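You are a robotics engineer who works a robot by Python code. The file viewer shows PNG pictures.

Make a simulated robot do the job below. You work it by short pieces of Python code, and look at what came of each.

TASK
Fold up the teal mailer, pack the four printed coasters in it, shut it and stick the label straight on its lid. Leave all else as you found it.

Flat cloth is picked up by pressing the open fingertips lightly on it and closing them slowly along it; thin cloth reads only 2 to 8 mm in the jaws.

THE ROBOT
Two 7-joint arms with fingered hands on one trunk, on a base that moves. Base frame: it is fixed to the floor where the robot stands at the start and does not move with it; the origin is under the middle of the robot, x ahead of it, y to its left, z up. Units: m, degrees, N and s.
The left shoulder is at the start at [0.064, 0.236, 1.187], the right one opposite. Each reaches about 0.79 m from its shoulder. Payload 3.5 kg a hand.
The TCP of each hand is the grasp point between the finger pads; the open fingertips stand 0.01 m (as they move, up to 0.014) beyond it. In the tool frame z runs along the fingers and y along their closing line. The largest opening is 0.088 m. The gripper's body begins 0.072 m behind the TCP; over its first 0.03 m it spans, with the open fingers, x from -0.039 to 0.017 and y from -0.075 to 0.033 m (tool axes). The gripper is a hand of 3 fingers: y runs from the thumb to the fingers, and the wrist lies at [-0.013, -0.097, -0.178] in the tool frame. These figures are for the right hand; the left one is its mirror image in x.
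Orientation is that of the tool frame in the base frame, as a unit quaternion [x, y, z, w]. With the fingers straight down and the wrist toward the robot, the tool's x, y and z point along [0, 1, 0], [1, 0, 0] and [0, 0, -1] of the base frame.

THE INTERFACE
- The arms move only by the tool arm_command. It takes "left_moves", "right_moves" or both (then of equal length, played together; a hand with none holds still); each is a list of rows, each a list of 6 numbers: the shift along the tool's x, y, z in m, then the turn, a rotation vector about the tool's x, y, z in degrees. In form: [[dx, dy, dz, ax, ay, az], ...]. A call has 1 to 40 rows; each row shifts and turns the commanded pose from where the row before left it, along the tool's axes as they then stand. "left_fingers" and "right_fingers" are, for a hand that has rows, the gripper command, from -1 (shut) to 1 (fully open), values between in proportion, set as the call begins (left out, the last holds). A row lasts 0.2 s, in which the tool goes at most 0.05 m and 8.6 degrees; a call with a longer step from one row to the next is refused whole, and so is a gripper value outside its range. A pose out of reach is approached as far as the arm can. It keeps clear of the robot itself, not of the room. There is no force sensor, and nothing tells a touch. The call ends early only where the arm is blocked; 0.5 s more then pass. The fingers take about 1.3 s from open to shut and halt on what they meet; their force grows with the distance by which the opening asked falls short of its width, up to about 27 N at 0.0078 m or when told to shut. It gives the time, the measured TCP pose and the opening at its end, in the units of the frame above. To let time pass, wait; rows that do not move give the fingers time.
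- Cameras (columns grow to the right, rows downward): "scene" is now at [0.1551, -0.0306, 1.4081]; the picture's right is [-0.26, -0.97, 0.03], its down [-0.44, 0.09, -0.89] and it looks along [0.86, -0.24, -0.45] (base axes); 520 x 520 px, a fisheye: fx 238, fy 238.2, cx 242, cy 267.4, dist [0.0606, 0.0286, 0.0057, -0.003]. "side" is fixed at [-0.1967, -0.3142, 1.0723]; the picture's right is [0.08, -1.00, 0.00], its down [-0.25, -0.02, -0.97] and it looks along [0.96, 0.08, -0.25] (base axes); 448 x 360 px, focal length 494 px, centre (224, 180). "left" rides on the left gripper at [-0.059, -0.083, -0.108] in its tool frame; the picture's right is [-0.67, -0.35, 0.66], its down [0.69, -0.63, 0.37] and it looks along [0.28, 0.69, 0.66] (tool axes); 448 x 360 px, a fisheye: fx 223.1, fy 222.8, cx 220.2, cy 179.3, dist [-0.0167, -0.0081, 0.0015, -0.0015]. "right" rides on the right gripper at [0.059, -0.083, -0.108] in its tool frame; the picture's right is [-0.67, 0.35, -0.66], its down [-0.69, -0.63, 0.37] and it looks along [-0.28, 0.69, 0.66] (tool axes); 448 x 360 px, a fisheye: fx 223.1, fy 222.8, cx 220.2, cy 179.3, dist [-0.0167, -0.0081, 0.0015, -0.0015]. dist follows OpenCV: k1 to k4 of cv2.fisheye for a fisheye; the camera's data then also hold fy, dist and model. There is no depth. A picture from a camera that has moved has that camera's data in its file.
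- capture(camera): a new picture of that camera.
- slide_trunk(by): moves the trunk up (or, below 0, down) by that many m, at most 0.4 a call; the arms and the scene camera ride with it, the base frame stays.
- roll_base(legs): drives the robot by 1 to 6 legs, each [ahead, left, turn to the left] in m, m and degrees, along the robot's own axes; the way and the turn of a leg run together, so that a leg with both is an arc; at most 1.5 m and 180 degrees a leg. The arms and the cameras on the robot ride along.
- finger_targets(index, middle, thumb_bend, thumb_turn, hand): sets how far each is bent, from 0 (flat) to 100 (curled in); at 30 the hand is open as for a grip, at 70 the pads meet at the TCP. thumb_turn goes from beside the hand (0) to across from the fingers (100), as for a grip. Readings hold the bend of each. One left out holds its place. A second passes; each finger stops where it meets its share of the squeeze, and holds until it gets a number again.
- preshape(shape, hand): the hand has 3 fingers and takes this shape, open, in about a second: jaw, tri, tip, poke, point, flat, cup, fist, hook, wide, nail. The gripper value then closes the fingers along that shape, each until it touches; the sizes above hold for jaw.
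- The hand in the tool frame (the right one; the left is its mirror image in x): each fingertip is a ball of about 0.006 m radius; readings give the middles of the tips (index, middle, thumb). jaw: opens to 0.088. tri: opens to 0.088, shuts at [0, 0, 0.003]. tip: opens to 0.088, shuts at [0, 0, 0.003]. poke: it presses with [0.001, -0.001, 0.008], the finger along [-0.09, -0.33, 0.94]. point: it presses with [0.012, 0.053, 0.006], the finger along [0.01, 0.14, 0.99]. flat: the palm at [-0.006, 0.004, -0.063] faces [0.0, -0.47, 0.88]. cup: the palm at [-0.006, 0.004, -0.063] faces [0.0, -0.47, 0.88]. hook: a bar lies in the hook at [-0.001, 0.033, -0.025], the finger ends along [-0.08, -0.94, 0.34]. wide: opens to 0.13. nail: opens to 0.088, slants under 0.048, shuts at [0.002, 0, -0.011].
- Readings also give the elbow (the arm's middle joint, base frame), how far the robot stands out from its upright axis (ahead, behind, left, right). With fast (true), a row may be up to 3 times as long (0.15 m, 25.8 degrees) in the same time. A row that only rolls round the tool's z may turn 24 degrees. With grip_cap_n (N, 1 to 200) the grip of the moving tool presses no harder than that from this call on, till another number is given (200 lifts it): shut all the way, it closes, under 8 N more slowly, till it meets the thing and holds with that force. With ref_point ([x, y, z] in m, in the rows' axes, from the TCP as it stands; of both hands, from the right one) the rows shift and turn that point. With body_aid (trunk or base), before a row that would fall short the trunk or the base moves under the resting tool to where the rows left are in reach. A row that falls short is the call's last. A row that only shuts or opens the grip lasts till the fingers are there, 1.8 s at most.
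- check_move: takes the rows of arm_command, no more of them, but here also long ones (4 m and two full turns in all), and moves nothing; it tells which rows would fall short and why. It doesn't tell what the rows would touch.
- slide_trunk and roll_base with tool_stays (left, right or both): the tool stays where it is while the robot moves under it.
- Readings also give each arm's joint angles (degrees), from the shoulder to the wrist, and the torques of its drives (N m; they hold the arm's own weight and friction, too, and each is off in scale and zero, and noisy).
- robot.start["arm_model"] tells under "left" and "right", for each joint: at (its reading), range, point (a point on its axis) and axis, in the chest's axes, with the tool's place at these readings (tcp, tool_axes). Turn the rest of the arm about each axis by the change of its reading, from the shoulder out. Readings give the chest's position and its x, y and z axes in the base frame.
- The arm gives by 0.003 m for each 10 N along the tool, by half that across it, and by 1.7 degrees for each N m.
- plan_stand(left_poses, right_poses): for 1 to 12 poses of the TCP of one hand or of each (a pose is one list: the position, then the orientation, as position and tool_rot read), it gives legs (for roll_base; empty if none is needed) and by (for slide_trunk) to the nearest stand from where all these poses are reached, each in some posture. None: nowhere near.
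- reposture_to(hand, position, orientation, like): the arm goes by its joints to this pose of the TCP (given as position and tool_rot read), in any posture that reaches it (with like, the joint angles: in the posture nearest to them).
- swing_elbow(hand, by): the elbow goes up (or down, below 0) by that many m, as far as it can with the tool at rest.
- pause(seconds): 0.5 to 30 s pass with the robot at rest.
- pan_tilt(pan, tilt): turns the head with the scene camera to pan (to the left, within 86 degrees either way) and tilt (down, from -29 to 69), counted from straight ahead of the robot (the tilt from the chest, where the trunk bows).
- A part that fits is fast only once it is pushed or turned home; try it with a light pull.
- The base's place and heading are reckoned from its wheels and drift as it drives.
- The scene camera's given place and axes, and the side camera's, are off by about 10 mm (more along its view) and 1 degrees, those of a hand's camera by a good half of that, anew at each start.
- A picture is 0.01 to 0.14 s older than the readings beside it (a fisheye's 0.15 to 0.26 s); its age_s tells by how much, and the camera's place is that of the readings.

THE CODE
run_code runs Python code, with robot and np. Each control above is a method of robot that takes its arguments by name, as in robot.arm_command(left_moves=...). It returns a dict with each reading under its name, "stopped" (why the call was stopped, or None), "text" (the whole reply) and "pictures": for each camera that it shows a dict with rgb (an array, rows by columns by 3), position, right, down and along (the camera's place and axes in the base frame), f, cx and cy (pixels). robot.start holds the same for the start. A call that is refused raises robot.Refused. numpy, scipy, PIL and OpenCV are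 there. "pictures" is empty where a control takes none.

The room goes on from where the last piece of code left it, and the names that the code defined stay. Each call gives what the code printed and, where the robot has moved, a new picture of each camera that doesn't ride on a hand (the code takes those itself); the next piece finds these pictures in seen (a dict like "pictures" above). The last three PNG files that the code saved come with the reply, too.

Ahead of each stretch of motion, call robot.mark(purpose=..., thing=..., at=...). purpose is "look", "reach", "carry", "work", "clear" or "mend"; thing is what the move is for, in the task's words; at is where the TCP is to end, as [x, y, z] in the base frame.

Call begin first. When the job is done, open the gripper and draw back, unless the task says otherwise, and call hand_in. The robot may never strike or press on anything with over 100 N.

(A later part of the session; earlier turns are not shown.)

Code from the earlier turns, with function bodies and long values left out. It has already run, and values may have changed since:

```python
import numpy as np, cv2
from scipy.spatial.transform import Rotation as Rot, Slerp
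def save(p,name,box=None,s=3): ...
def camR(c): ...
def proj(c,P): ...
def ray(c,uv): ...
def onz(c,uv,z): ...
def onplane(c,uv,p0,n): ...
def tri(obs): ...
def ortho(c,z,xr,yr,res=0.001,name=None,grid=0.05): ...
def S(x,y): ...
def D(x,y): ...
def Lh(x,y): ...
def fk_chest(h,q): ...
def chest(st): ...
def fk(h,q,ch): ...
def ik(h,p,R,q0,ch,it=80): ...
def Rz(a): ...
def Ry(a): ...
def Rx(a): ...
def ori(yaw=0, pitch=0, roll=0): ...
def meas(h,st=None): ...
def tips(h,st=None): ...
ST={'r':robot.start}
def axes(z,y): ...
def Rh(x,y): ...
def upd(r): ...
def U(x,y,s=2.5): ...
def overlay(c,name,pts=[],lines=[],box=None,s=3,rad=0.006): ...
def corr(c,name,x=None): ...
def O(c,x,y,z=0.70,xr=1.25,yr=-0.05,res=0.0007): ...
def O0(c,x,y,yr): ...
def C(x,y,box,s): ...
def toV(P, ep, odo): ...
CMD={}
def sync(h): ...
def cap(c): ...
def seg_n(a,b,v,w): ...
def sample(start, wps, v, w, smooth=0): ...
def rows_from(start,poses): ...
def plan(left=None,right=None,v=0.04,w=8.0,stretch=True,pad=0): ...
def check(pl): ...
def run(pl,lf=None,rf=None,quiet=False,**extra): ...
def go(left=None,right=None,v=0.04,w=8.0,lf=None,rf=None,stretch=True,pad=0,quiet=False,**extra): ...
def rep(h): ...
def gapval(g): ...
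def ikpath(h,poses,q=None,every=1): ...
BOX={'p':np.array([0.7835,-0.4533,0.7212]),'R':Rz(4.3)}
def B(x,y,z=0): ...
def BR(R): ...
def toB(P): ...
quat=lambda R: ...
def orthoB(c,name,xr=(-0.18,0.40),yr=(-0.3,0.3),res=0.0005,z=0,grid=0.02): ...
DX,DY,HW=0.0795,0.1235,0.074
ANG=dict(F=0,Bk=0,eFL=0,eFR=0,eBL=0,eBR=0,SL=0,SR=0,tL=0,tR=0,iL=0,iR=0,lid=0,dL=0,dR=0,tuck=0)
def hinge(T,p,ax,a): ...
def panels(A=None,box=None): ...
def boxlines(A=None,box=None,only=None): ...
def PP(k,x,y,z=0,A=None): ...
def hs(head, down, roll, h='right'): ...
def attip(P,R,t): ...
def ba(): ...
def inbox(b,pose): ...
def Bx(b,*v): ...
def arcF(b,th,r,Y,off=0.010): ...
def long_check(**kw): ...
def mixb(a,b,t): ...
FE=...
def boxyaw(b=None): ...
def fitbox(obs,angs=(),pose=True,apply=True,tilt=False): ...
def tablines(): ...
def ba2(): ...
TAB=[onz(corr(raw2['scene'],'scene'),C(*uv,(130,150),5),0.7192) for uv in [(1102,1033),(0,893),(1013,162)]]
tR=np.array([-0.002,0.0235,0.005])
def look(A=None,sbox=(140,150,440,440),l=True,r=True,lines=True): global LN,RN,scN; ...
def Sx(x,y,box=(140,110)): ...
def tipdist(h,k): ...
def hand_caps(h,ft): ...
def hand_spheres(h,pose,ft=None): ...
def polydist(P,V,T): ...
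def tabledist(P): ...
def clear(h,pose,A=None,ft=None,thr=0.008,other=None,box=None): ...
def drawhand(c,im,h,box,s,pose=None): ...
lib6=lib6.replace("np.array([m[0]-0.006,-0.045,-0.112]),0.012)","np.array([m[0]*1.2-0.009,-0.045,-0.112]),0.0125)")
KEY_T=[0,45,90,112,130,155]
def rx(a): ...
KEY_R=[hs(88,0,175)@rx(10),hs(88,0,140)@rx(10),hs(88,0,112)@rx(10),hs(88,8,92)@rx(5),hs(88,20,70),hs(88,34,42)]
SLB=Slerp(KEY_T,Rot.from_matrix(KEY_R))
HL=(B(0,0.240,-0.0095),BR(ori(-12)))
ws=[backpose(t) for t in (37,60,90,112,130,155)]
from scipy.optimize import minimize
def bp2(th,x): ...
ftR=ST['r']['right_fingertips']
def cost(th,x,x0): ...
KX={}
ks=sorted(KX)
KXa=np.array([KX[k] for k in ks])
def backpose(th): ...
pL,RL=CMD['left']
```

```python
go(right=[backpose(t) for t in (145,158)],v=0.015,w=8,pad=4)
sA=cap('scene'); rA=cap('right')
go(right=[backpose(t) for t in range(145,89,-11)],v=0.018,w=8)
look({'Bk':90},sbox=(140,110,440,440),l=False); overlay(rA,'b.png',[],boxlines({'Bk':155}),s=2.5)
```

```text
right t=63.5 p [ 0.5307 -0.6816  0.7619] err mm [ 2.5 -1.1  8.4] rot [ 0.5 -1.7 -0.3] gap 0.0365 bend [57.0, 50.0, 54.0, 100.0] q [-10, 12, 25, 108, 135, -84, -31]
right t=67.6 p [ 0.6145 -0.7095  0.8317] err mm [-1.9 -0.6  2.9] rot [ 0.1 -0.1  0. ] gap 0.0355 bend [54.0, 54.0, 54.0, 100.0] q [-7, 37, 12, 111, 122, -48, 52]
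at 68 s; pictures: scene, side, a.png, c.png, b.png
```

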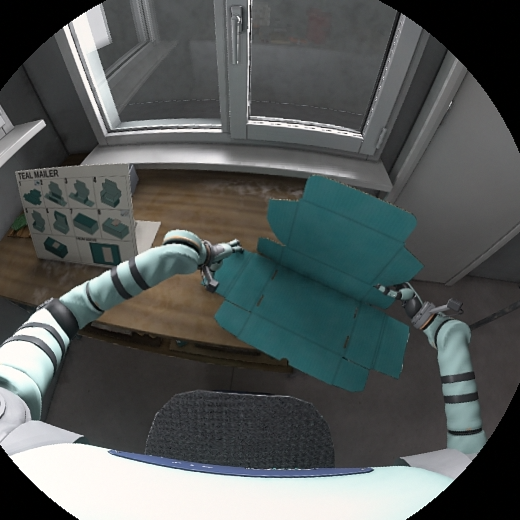

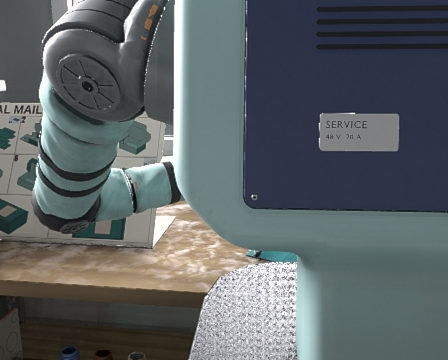

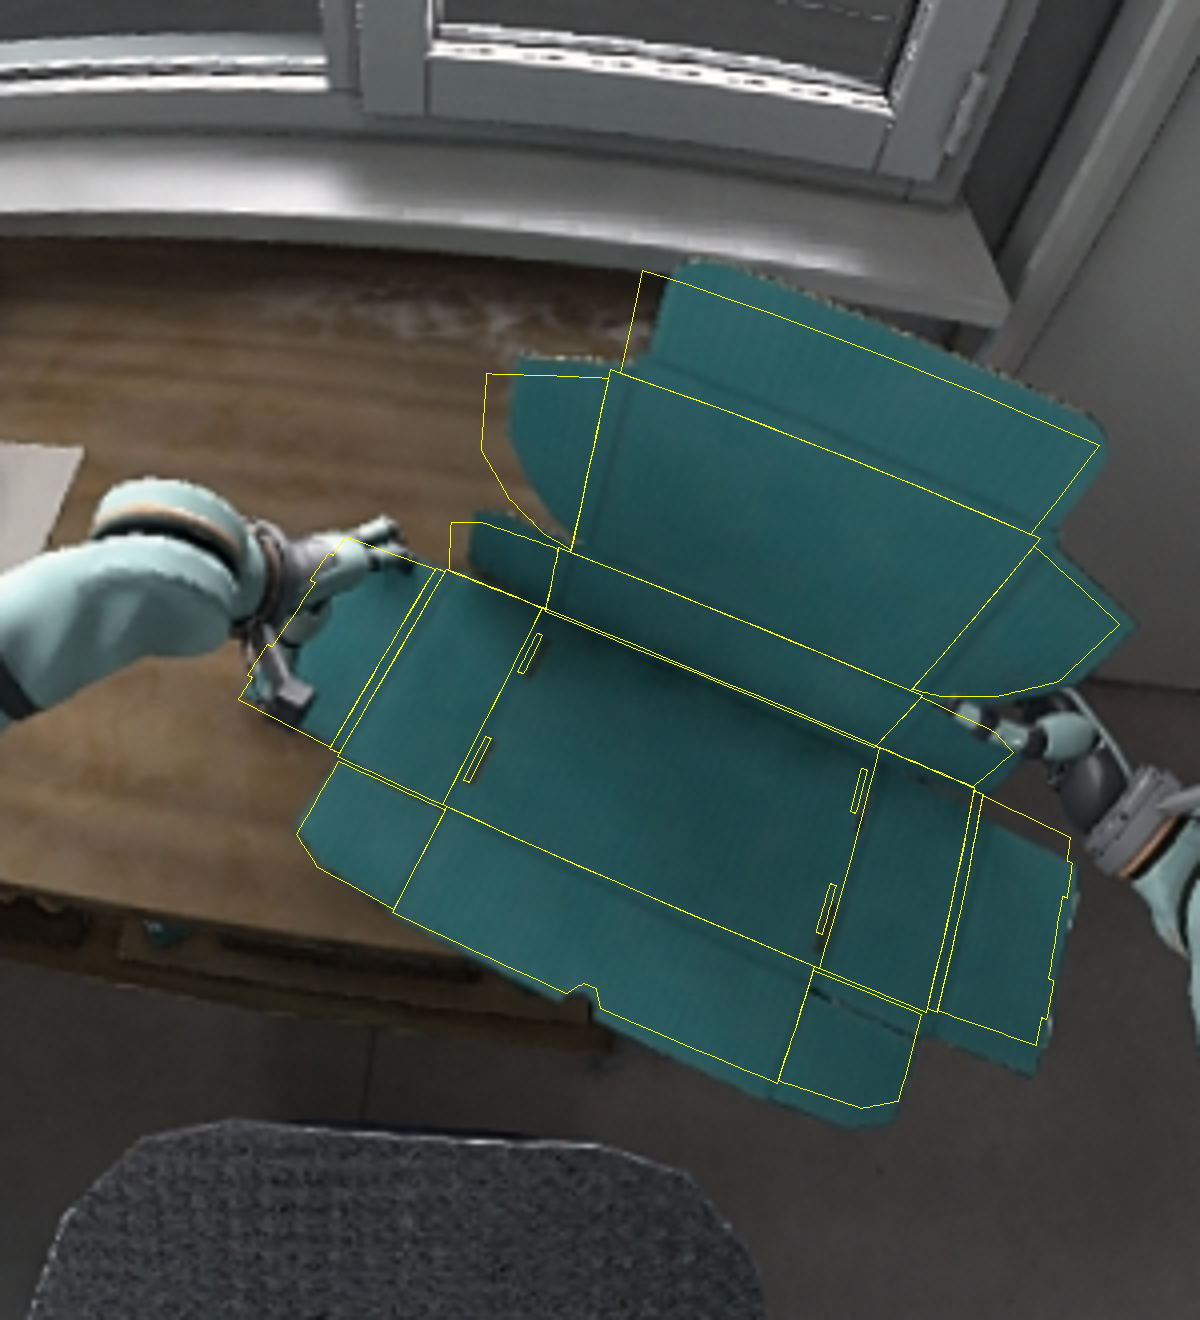

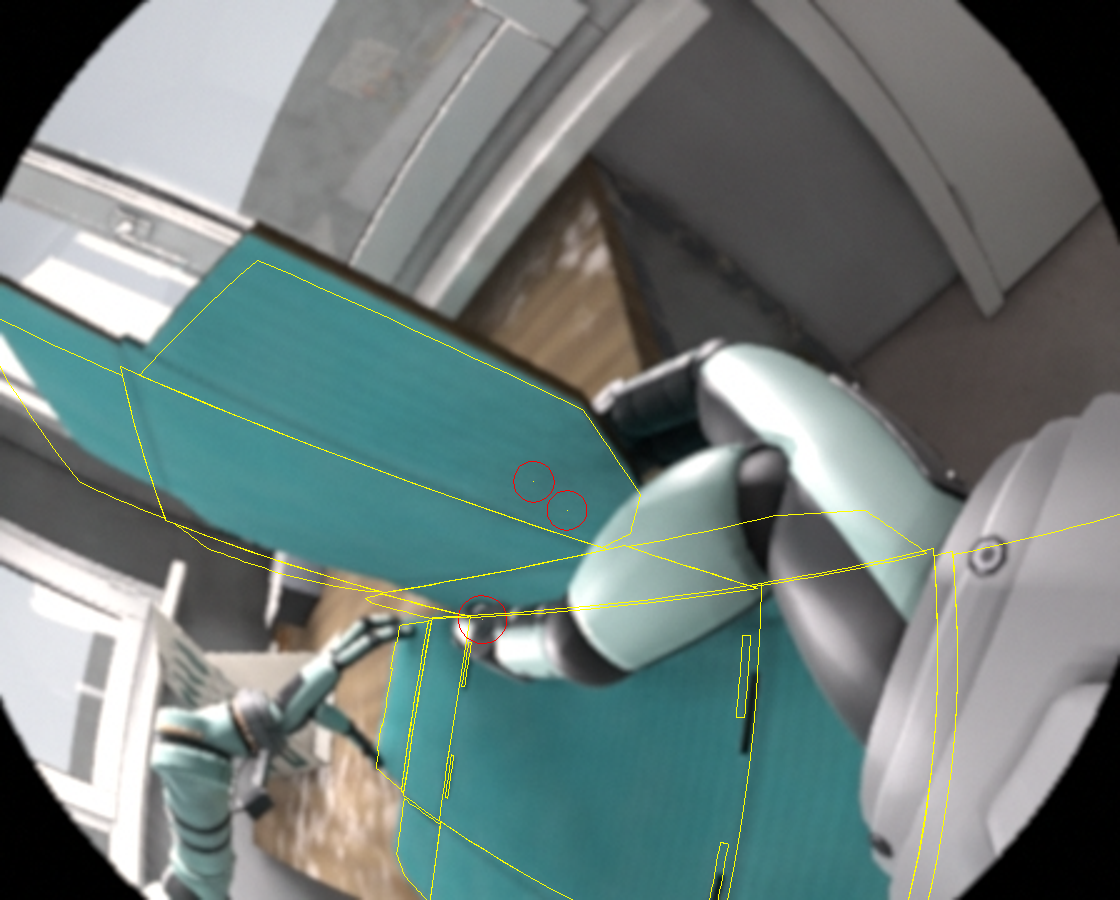

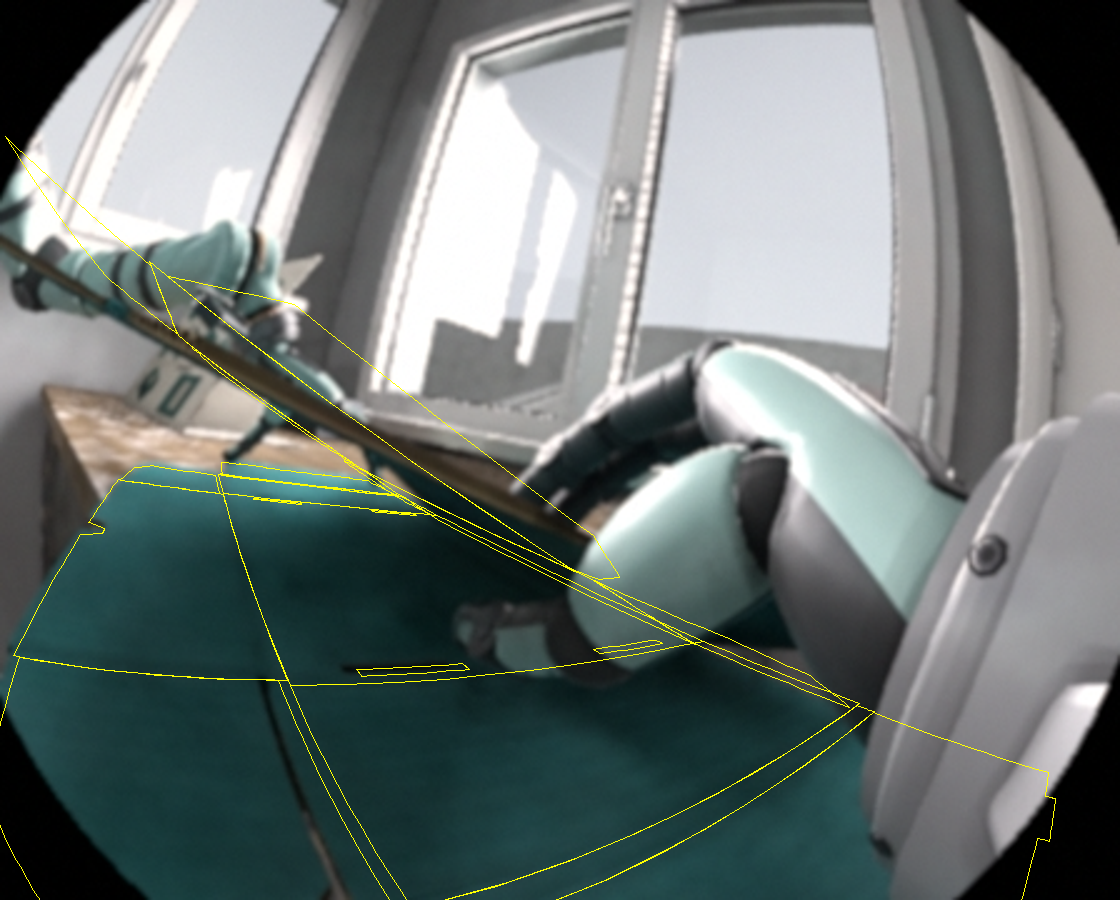

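```python
ANG['Bk']=88
o=[(scN,n,Sx(*uv)) for n,uv in dict(dL1=(518,357),dR1=(1132,624),liL=(636,360),liR=(1058,535),eLf=(473,512),sRn=(825,921),sRf=(858,806),sLn=(485,762),sLf=(539,656),notch=(580,993),bRn=(812,987),eRn=(893,1122),iRn=(1030,1074),iRf=(1070,860),eLn=(298,834),FR=(766,1098)).items()]
o+=[(RN,n,U(*uv)) for n,uv in dict(dR1=(252,233),liR=(122,340),sRf=(750,714)).items()]
fitbox(o,['Bk','lid','SR','eBL']); print(tipdist('right','lid'))
overlay(scN,'a.png',[],boxlines(),box=(140,110,440,440),s=4)
LN=cap('left'); overlay(LN,'b.png',[],boxlines(),s=2.5); overlay(sA,'c.png',[],boxlines({'Bk':152}),box=(140,150,440,440),s=4)
```

```text
pose [  0.5919  -0.5714 -24.7392] {'Bk': np.float64(87.0), 'lid': np.float64(-1.4), 'SR': np.float64(-0.8), 'eBL': np.float64(-8.3)} res [-1.7  1.4 -0.1  1.9  0.7  0.  -2.   0.4 -0.  -0.  -0.2  1.3  1.2  0.6 -1.2 -0.  -0.3  0.5  0.7 -0.2 -0.5 -0.1 -1.  -0.  -0.2 -0.1  1.   1.4 -0.3
 -1.4  0.1  0.5  5.8  0.2  2.3  0.9  1.3 -3.8]
[[ 0.1872 -0.1078 -0.016 ]
 [ 0.1739 -0.1082 -0.012 ]
 [ 0.1978 -0.119   0.0286]]
at 68 s; pictures: a.png, b.png, c.png
```

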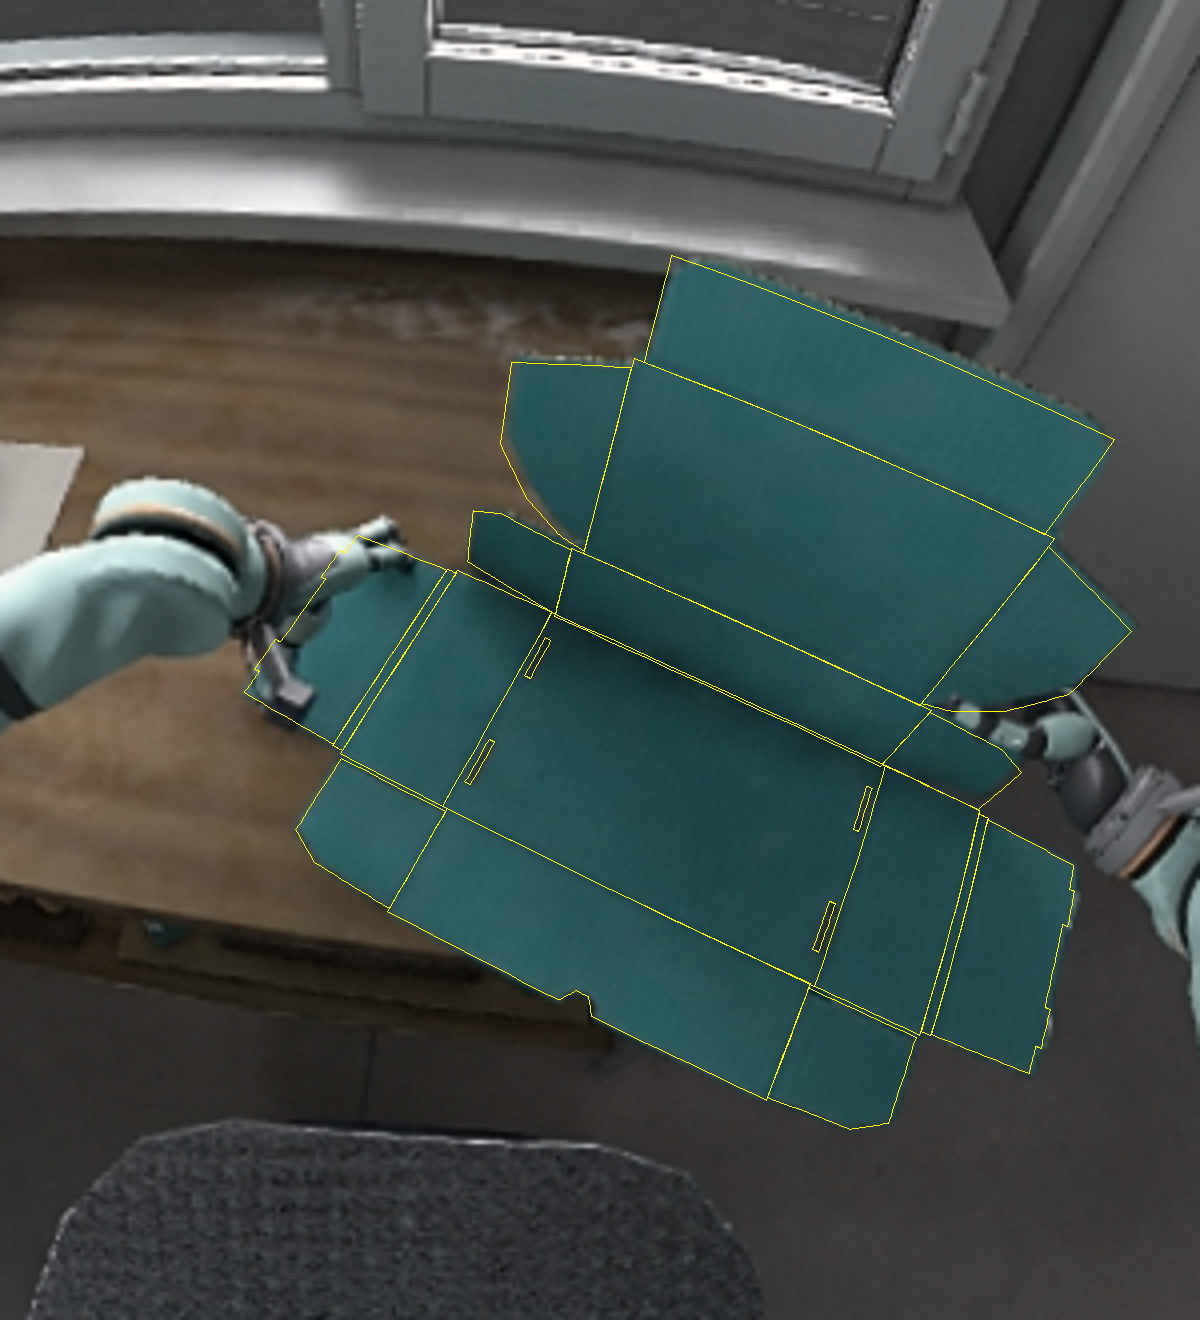

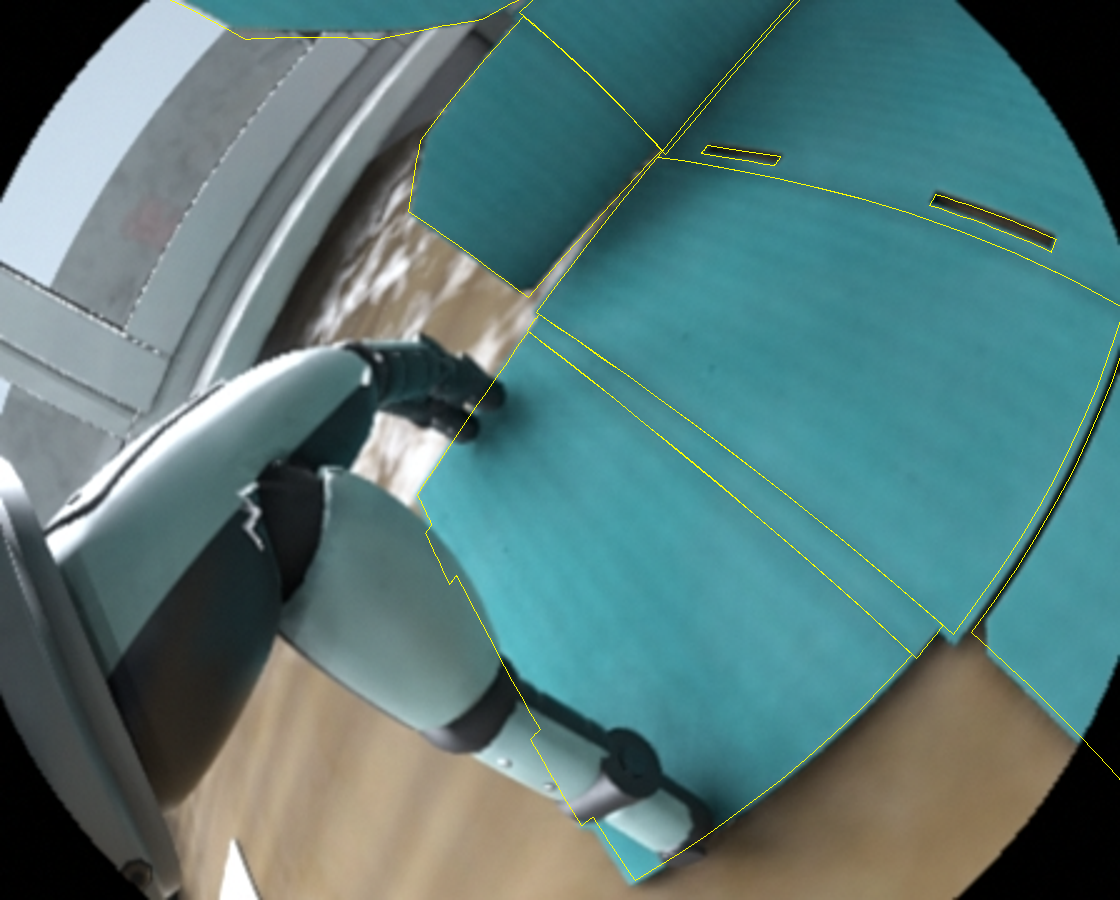

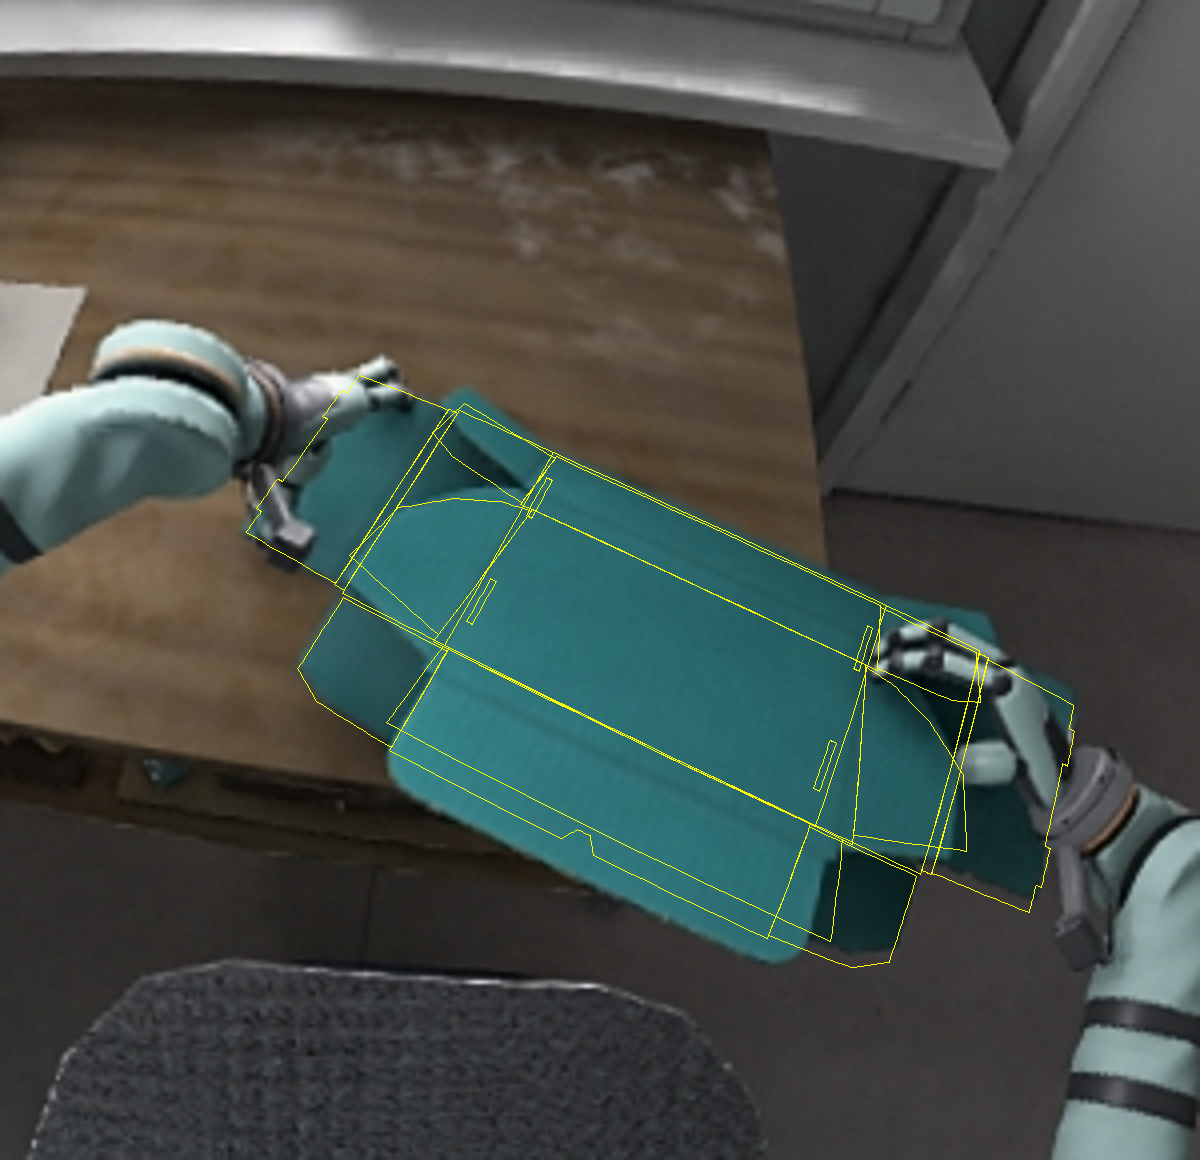

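```python
FE['eLf']=('eBL',.135,.1937)
ANG['SR']=0
RE=hs(92,20,92)
def earpose(ang,front=False,r=0.055,z=0.034,off=0.0095,side=-1,R=None,t=None):
    a=np.radians(ang); f=-1 if front else 1
    u=np.array([-f*np.sin(a),side*np.cos(a),0]); n=np.array([f*np.cos(a),side*np.sin(a),0])
    P=np.array([f*0.081,side*0.1205,z])+u*r+n*off
    return attip(B(*P),BR(RE if R is None else R),tR if t is None else t)
for a in [-8,0,30,60,90,120,145]: print(a,clear('right',earpose(a),{'eBR':a}))
e0=earpose(-8,off=0.02,r=0.06)
p,R=CMD['right']; e1=(p+BOX['R']@[0.008,-0.055,-0.012],R)
pl=plan(right=[e1,e0],v=0.025)
for ps in pl['right']: print(clear('right',ps,{'eBR':-8}))
robot.mark(purpose='reach',thing='teal mailer ear',at=e0[0].tolist())
run(pl); look(sbox=(140,110,440,440),l=False)
```

```text
-8 {'eBR:f': 2}
0 {'eBR:f': 1}
30 {'eBR:f': 1}
60 {'eBR:f': 1}
90 {'eBR:f': 1}
120 {'eBR:f': 1}
145 {'eBR:f': -1}
{}
{}
{}
{}
{}
{}
{}
right t=69.5 p [ 0.5941 -0.7737  0.7607] err mm [ 0.2 -1.3  0.1] rot [-0.1 -0.6  0.1] gap 0.0358 bend [54.0, 53.0, 54.0, 100.0] q [-11, 28, 22, 107, 111, -52, 23]
at 70 s; pictures: scene, side, a.png, c.png
```

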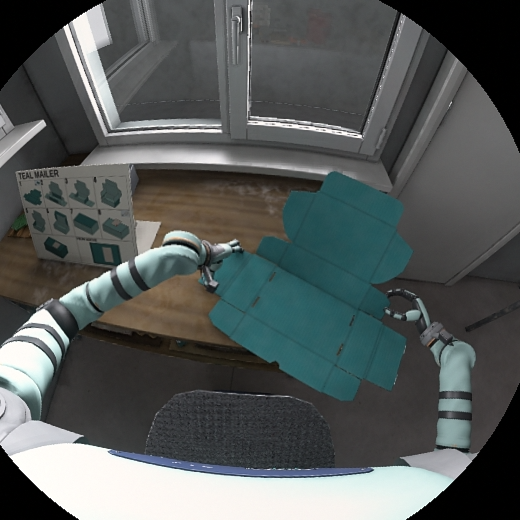

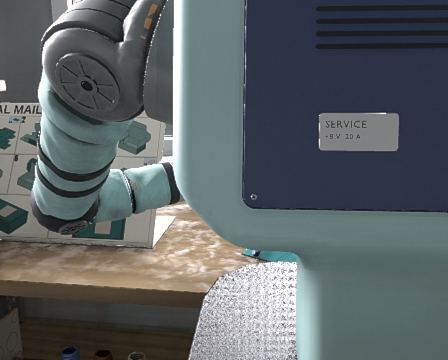

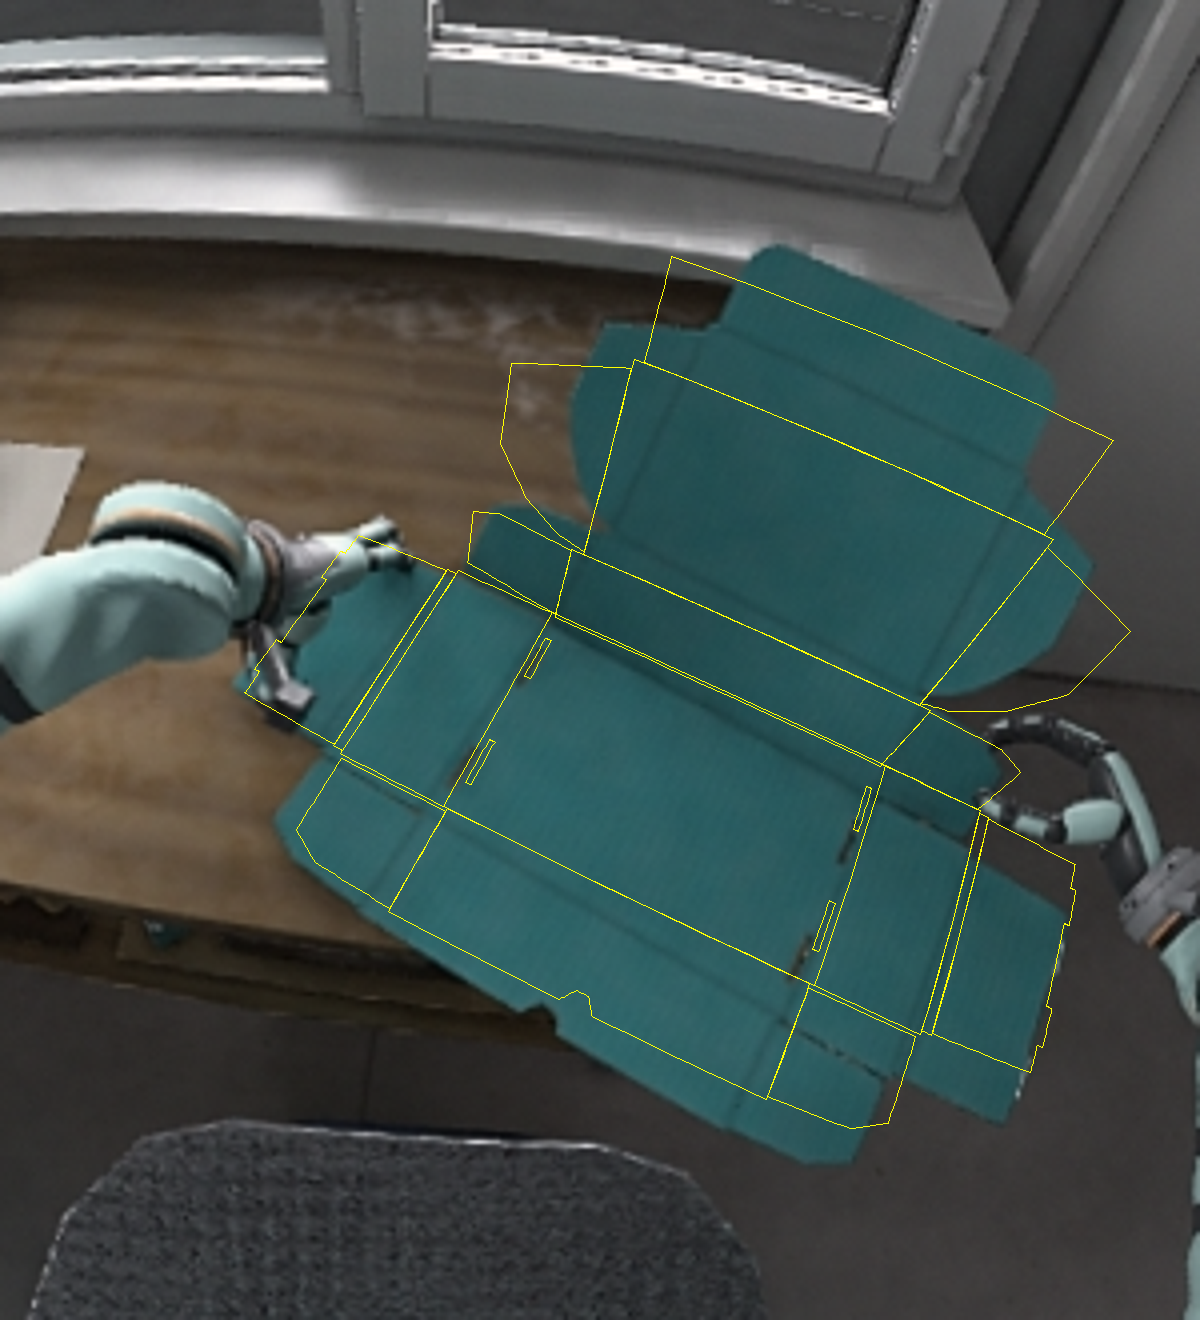

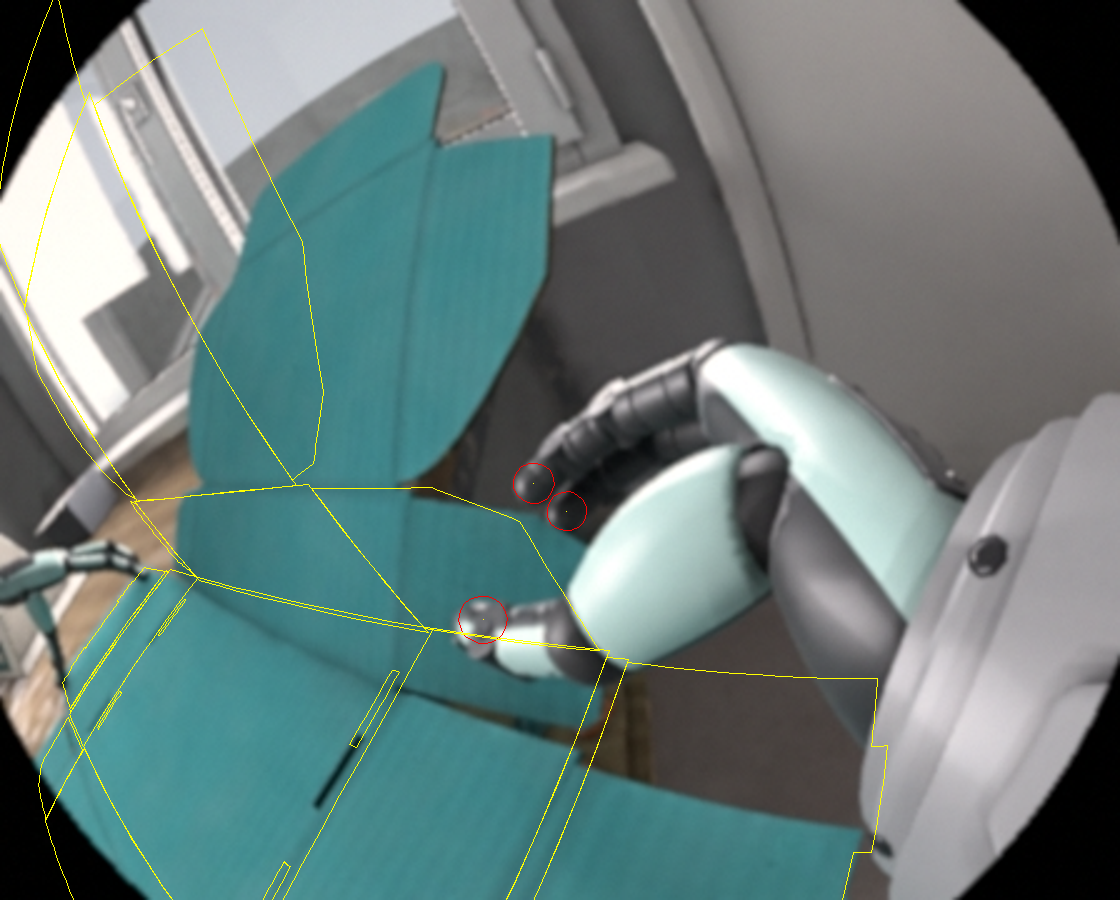

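```python
ANG['Bk']=48
o=[(scN,n,Sx(*uv)) for n,uv in dict(dL1=(606,325),dR1=(1092,568),liL=(716,330),liR=(1027,483),sRn=(802,956),sRf=(848,840),sLn=(465,768),sLf=(527,668),notch=(543,1006),bRn=(783,1021),eRn=(851,1160),iRn=(1005,1123),iRf=(1066,912),eLn=(275,821),FR=(726,1127)).items()]
o+=[(RN,n,U(*uv)) for n,uv in dict(dR1=(550,137),liR=(435,140),sRf=(340,771),hR=(411,493),bRf=(400,690)).items()]
fitbox(o,['Bk','lid']); print(tipdist('right','eBR')); rep('left'); print(toB(tips('left')),ST['r']['left_joint torques'])
LN=cap('left'); overlay(LN,'b.png',tips('left'),boxlines(),s=2.5); overlay(RN,'c.png',tips('right'),boxlines(),s=2.5)
print([toB(t) for t in TAB])
```

```text
pose [  0.5775  -0.5604 -28.9747] {'Bk': np.float64(37.6), 'lid': np.float64(3.9)} res [-0.6  1.7  0.6  0.9 -0.5 -0.2 -0.7 -1.2 -0.6  1.   0.5  0.8 -0.2  0.2  1.2  0.1  1.   0.4 -0.9 -0.2 -0.6  1.  -1.   0.8  0.2  0.9  0.2  0.3 -0.5
  1.1  1.1 -0.5 -0.6  0.4 -0.7 -1.1  0.1 -2.9  0.  -2. ]
[[ 0.154  -0.1711 -0.005 ]
 [ 0.1467 -0.1764 -0.0156]
 [ 0.1157 -0.1793  0.0213]]
left t=69.5 p [ 0.6904 -0.35    0.7198] err mm [ 0.5 -2.   6.6] rot [-0.8 -1.6 -0.2] gap 0.1219 bend [18.0, 20.0, 0.0, 100.0] q [46, 38, -47, 105, 52, -73, 49]
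[[ 0.0611  0.2268  0.0088]
 [ 0.0618  0.2408  0.0046]
 [-0.0713  0.2462  0.0071]] [2.8, 4.81, -1.38, -1.96, 0.6, -1.32, 0.12]
[array([-0.0428, -0.1474, -0.003 ]), array([-0.2788,  0.3382, -0.003 ]), array([ 0.5259,  0.1228, -0.003 ])]
at 70 s; pictures: b.png, c.png
```

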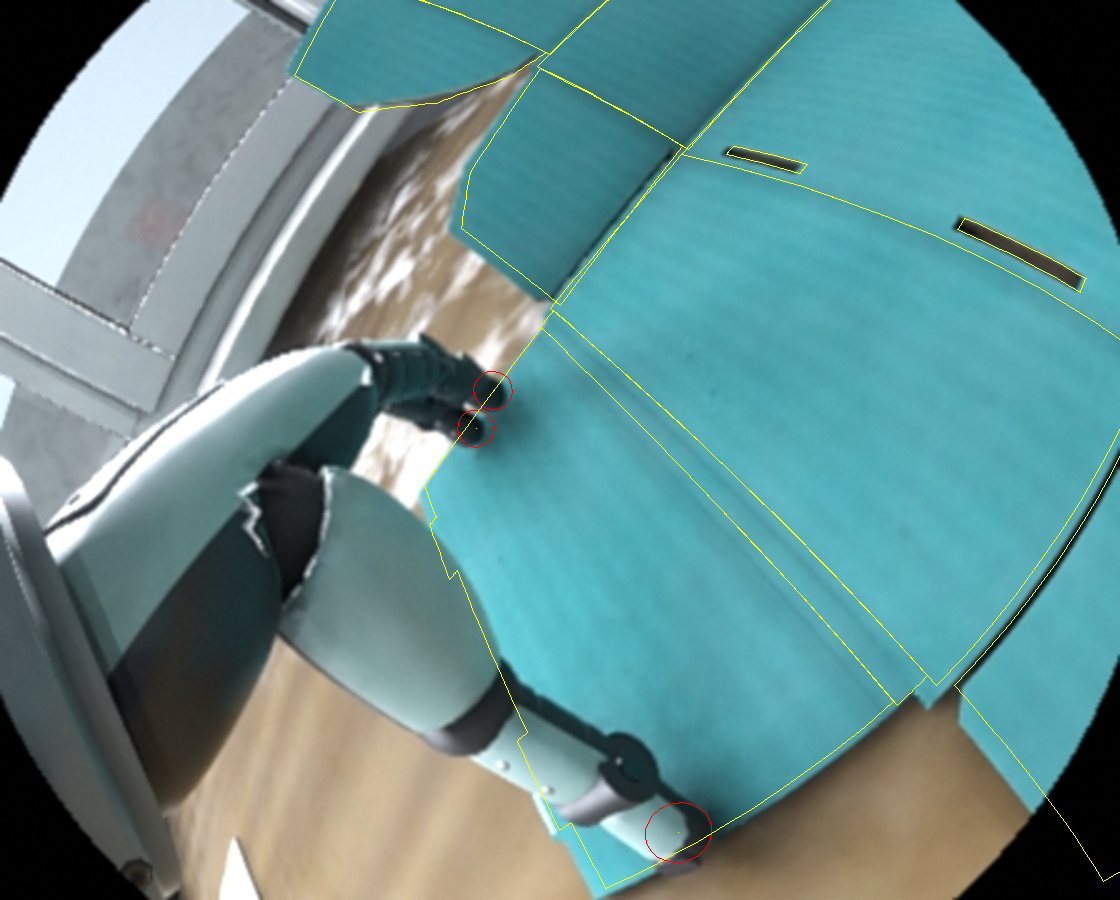

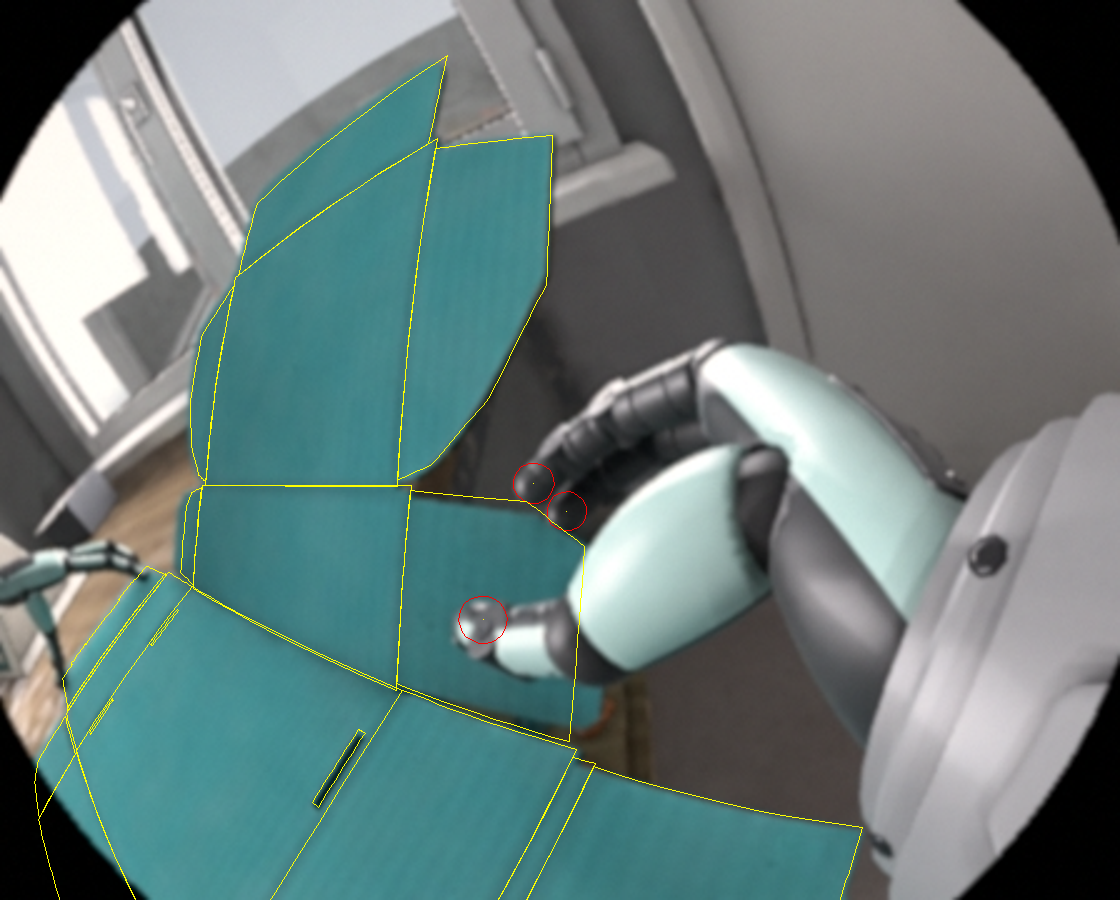

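```python
cur=dict(BOX); curA=dict(ANG)
BOX.update({'p':np.array([0.599,-0.5701,0.7222]),'R':Rz(-22.26)}); ANG.update(Bk=140,lid=20,eBL=-20,eBR=-20)
save(sA,'b.png',(200,220,420,410),6)
S6=lambda x,y:C(x,y,(140,150),4)
o=[(sA,n,S6(*uv)) for n,uv in dict(dL1=(347,578),dR1=(950,858),liL=(430,652),liR=(838,852),hL=(523,487),eLf=(441,404)).items()]
o+=[(rA,('dR',.274,-.177),U(150,325))][:0]
fitbox(o,['Bk','lid','eBL'],pose=False)
overlay(sA,'a.png',[],boxlines(),box=(200,220,420,410),s=6); overlay(rA,'c.png',[],boxlines(),s=2.5)
BOX.update(cur); ANG.update(curA)
```

```text
pose [  0.599   -0.5701 -22.26  ] {'Bk': np.float64(145.0), 'lid': np.float64(18.0), 'eBL': np.float64(-20.7)} res [-0.4  0.4  1.1 -3.8  0.8  5.  -1.1 -1.3 -1.1  0.3 -0.5 -0.4]
at 70 s; pictures: b.png, a.png, c.png
```

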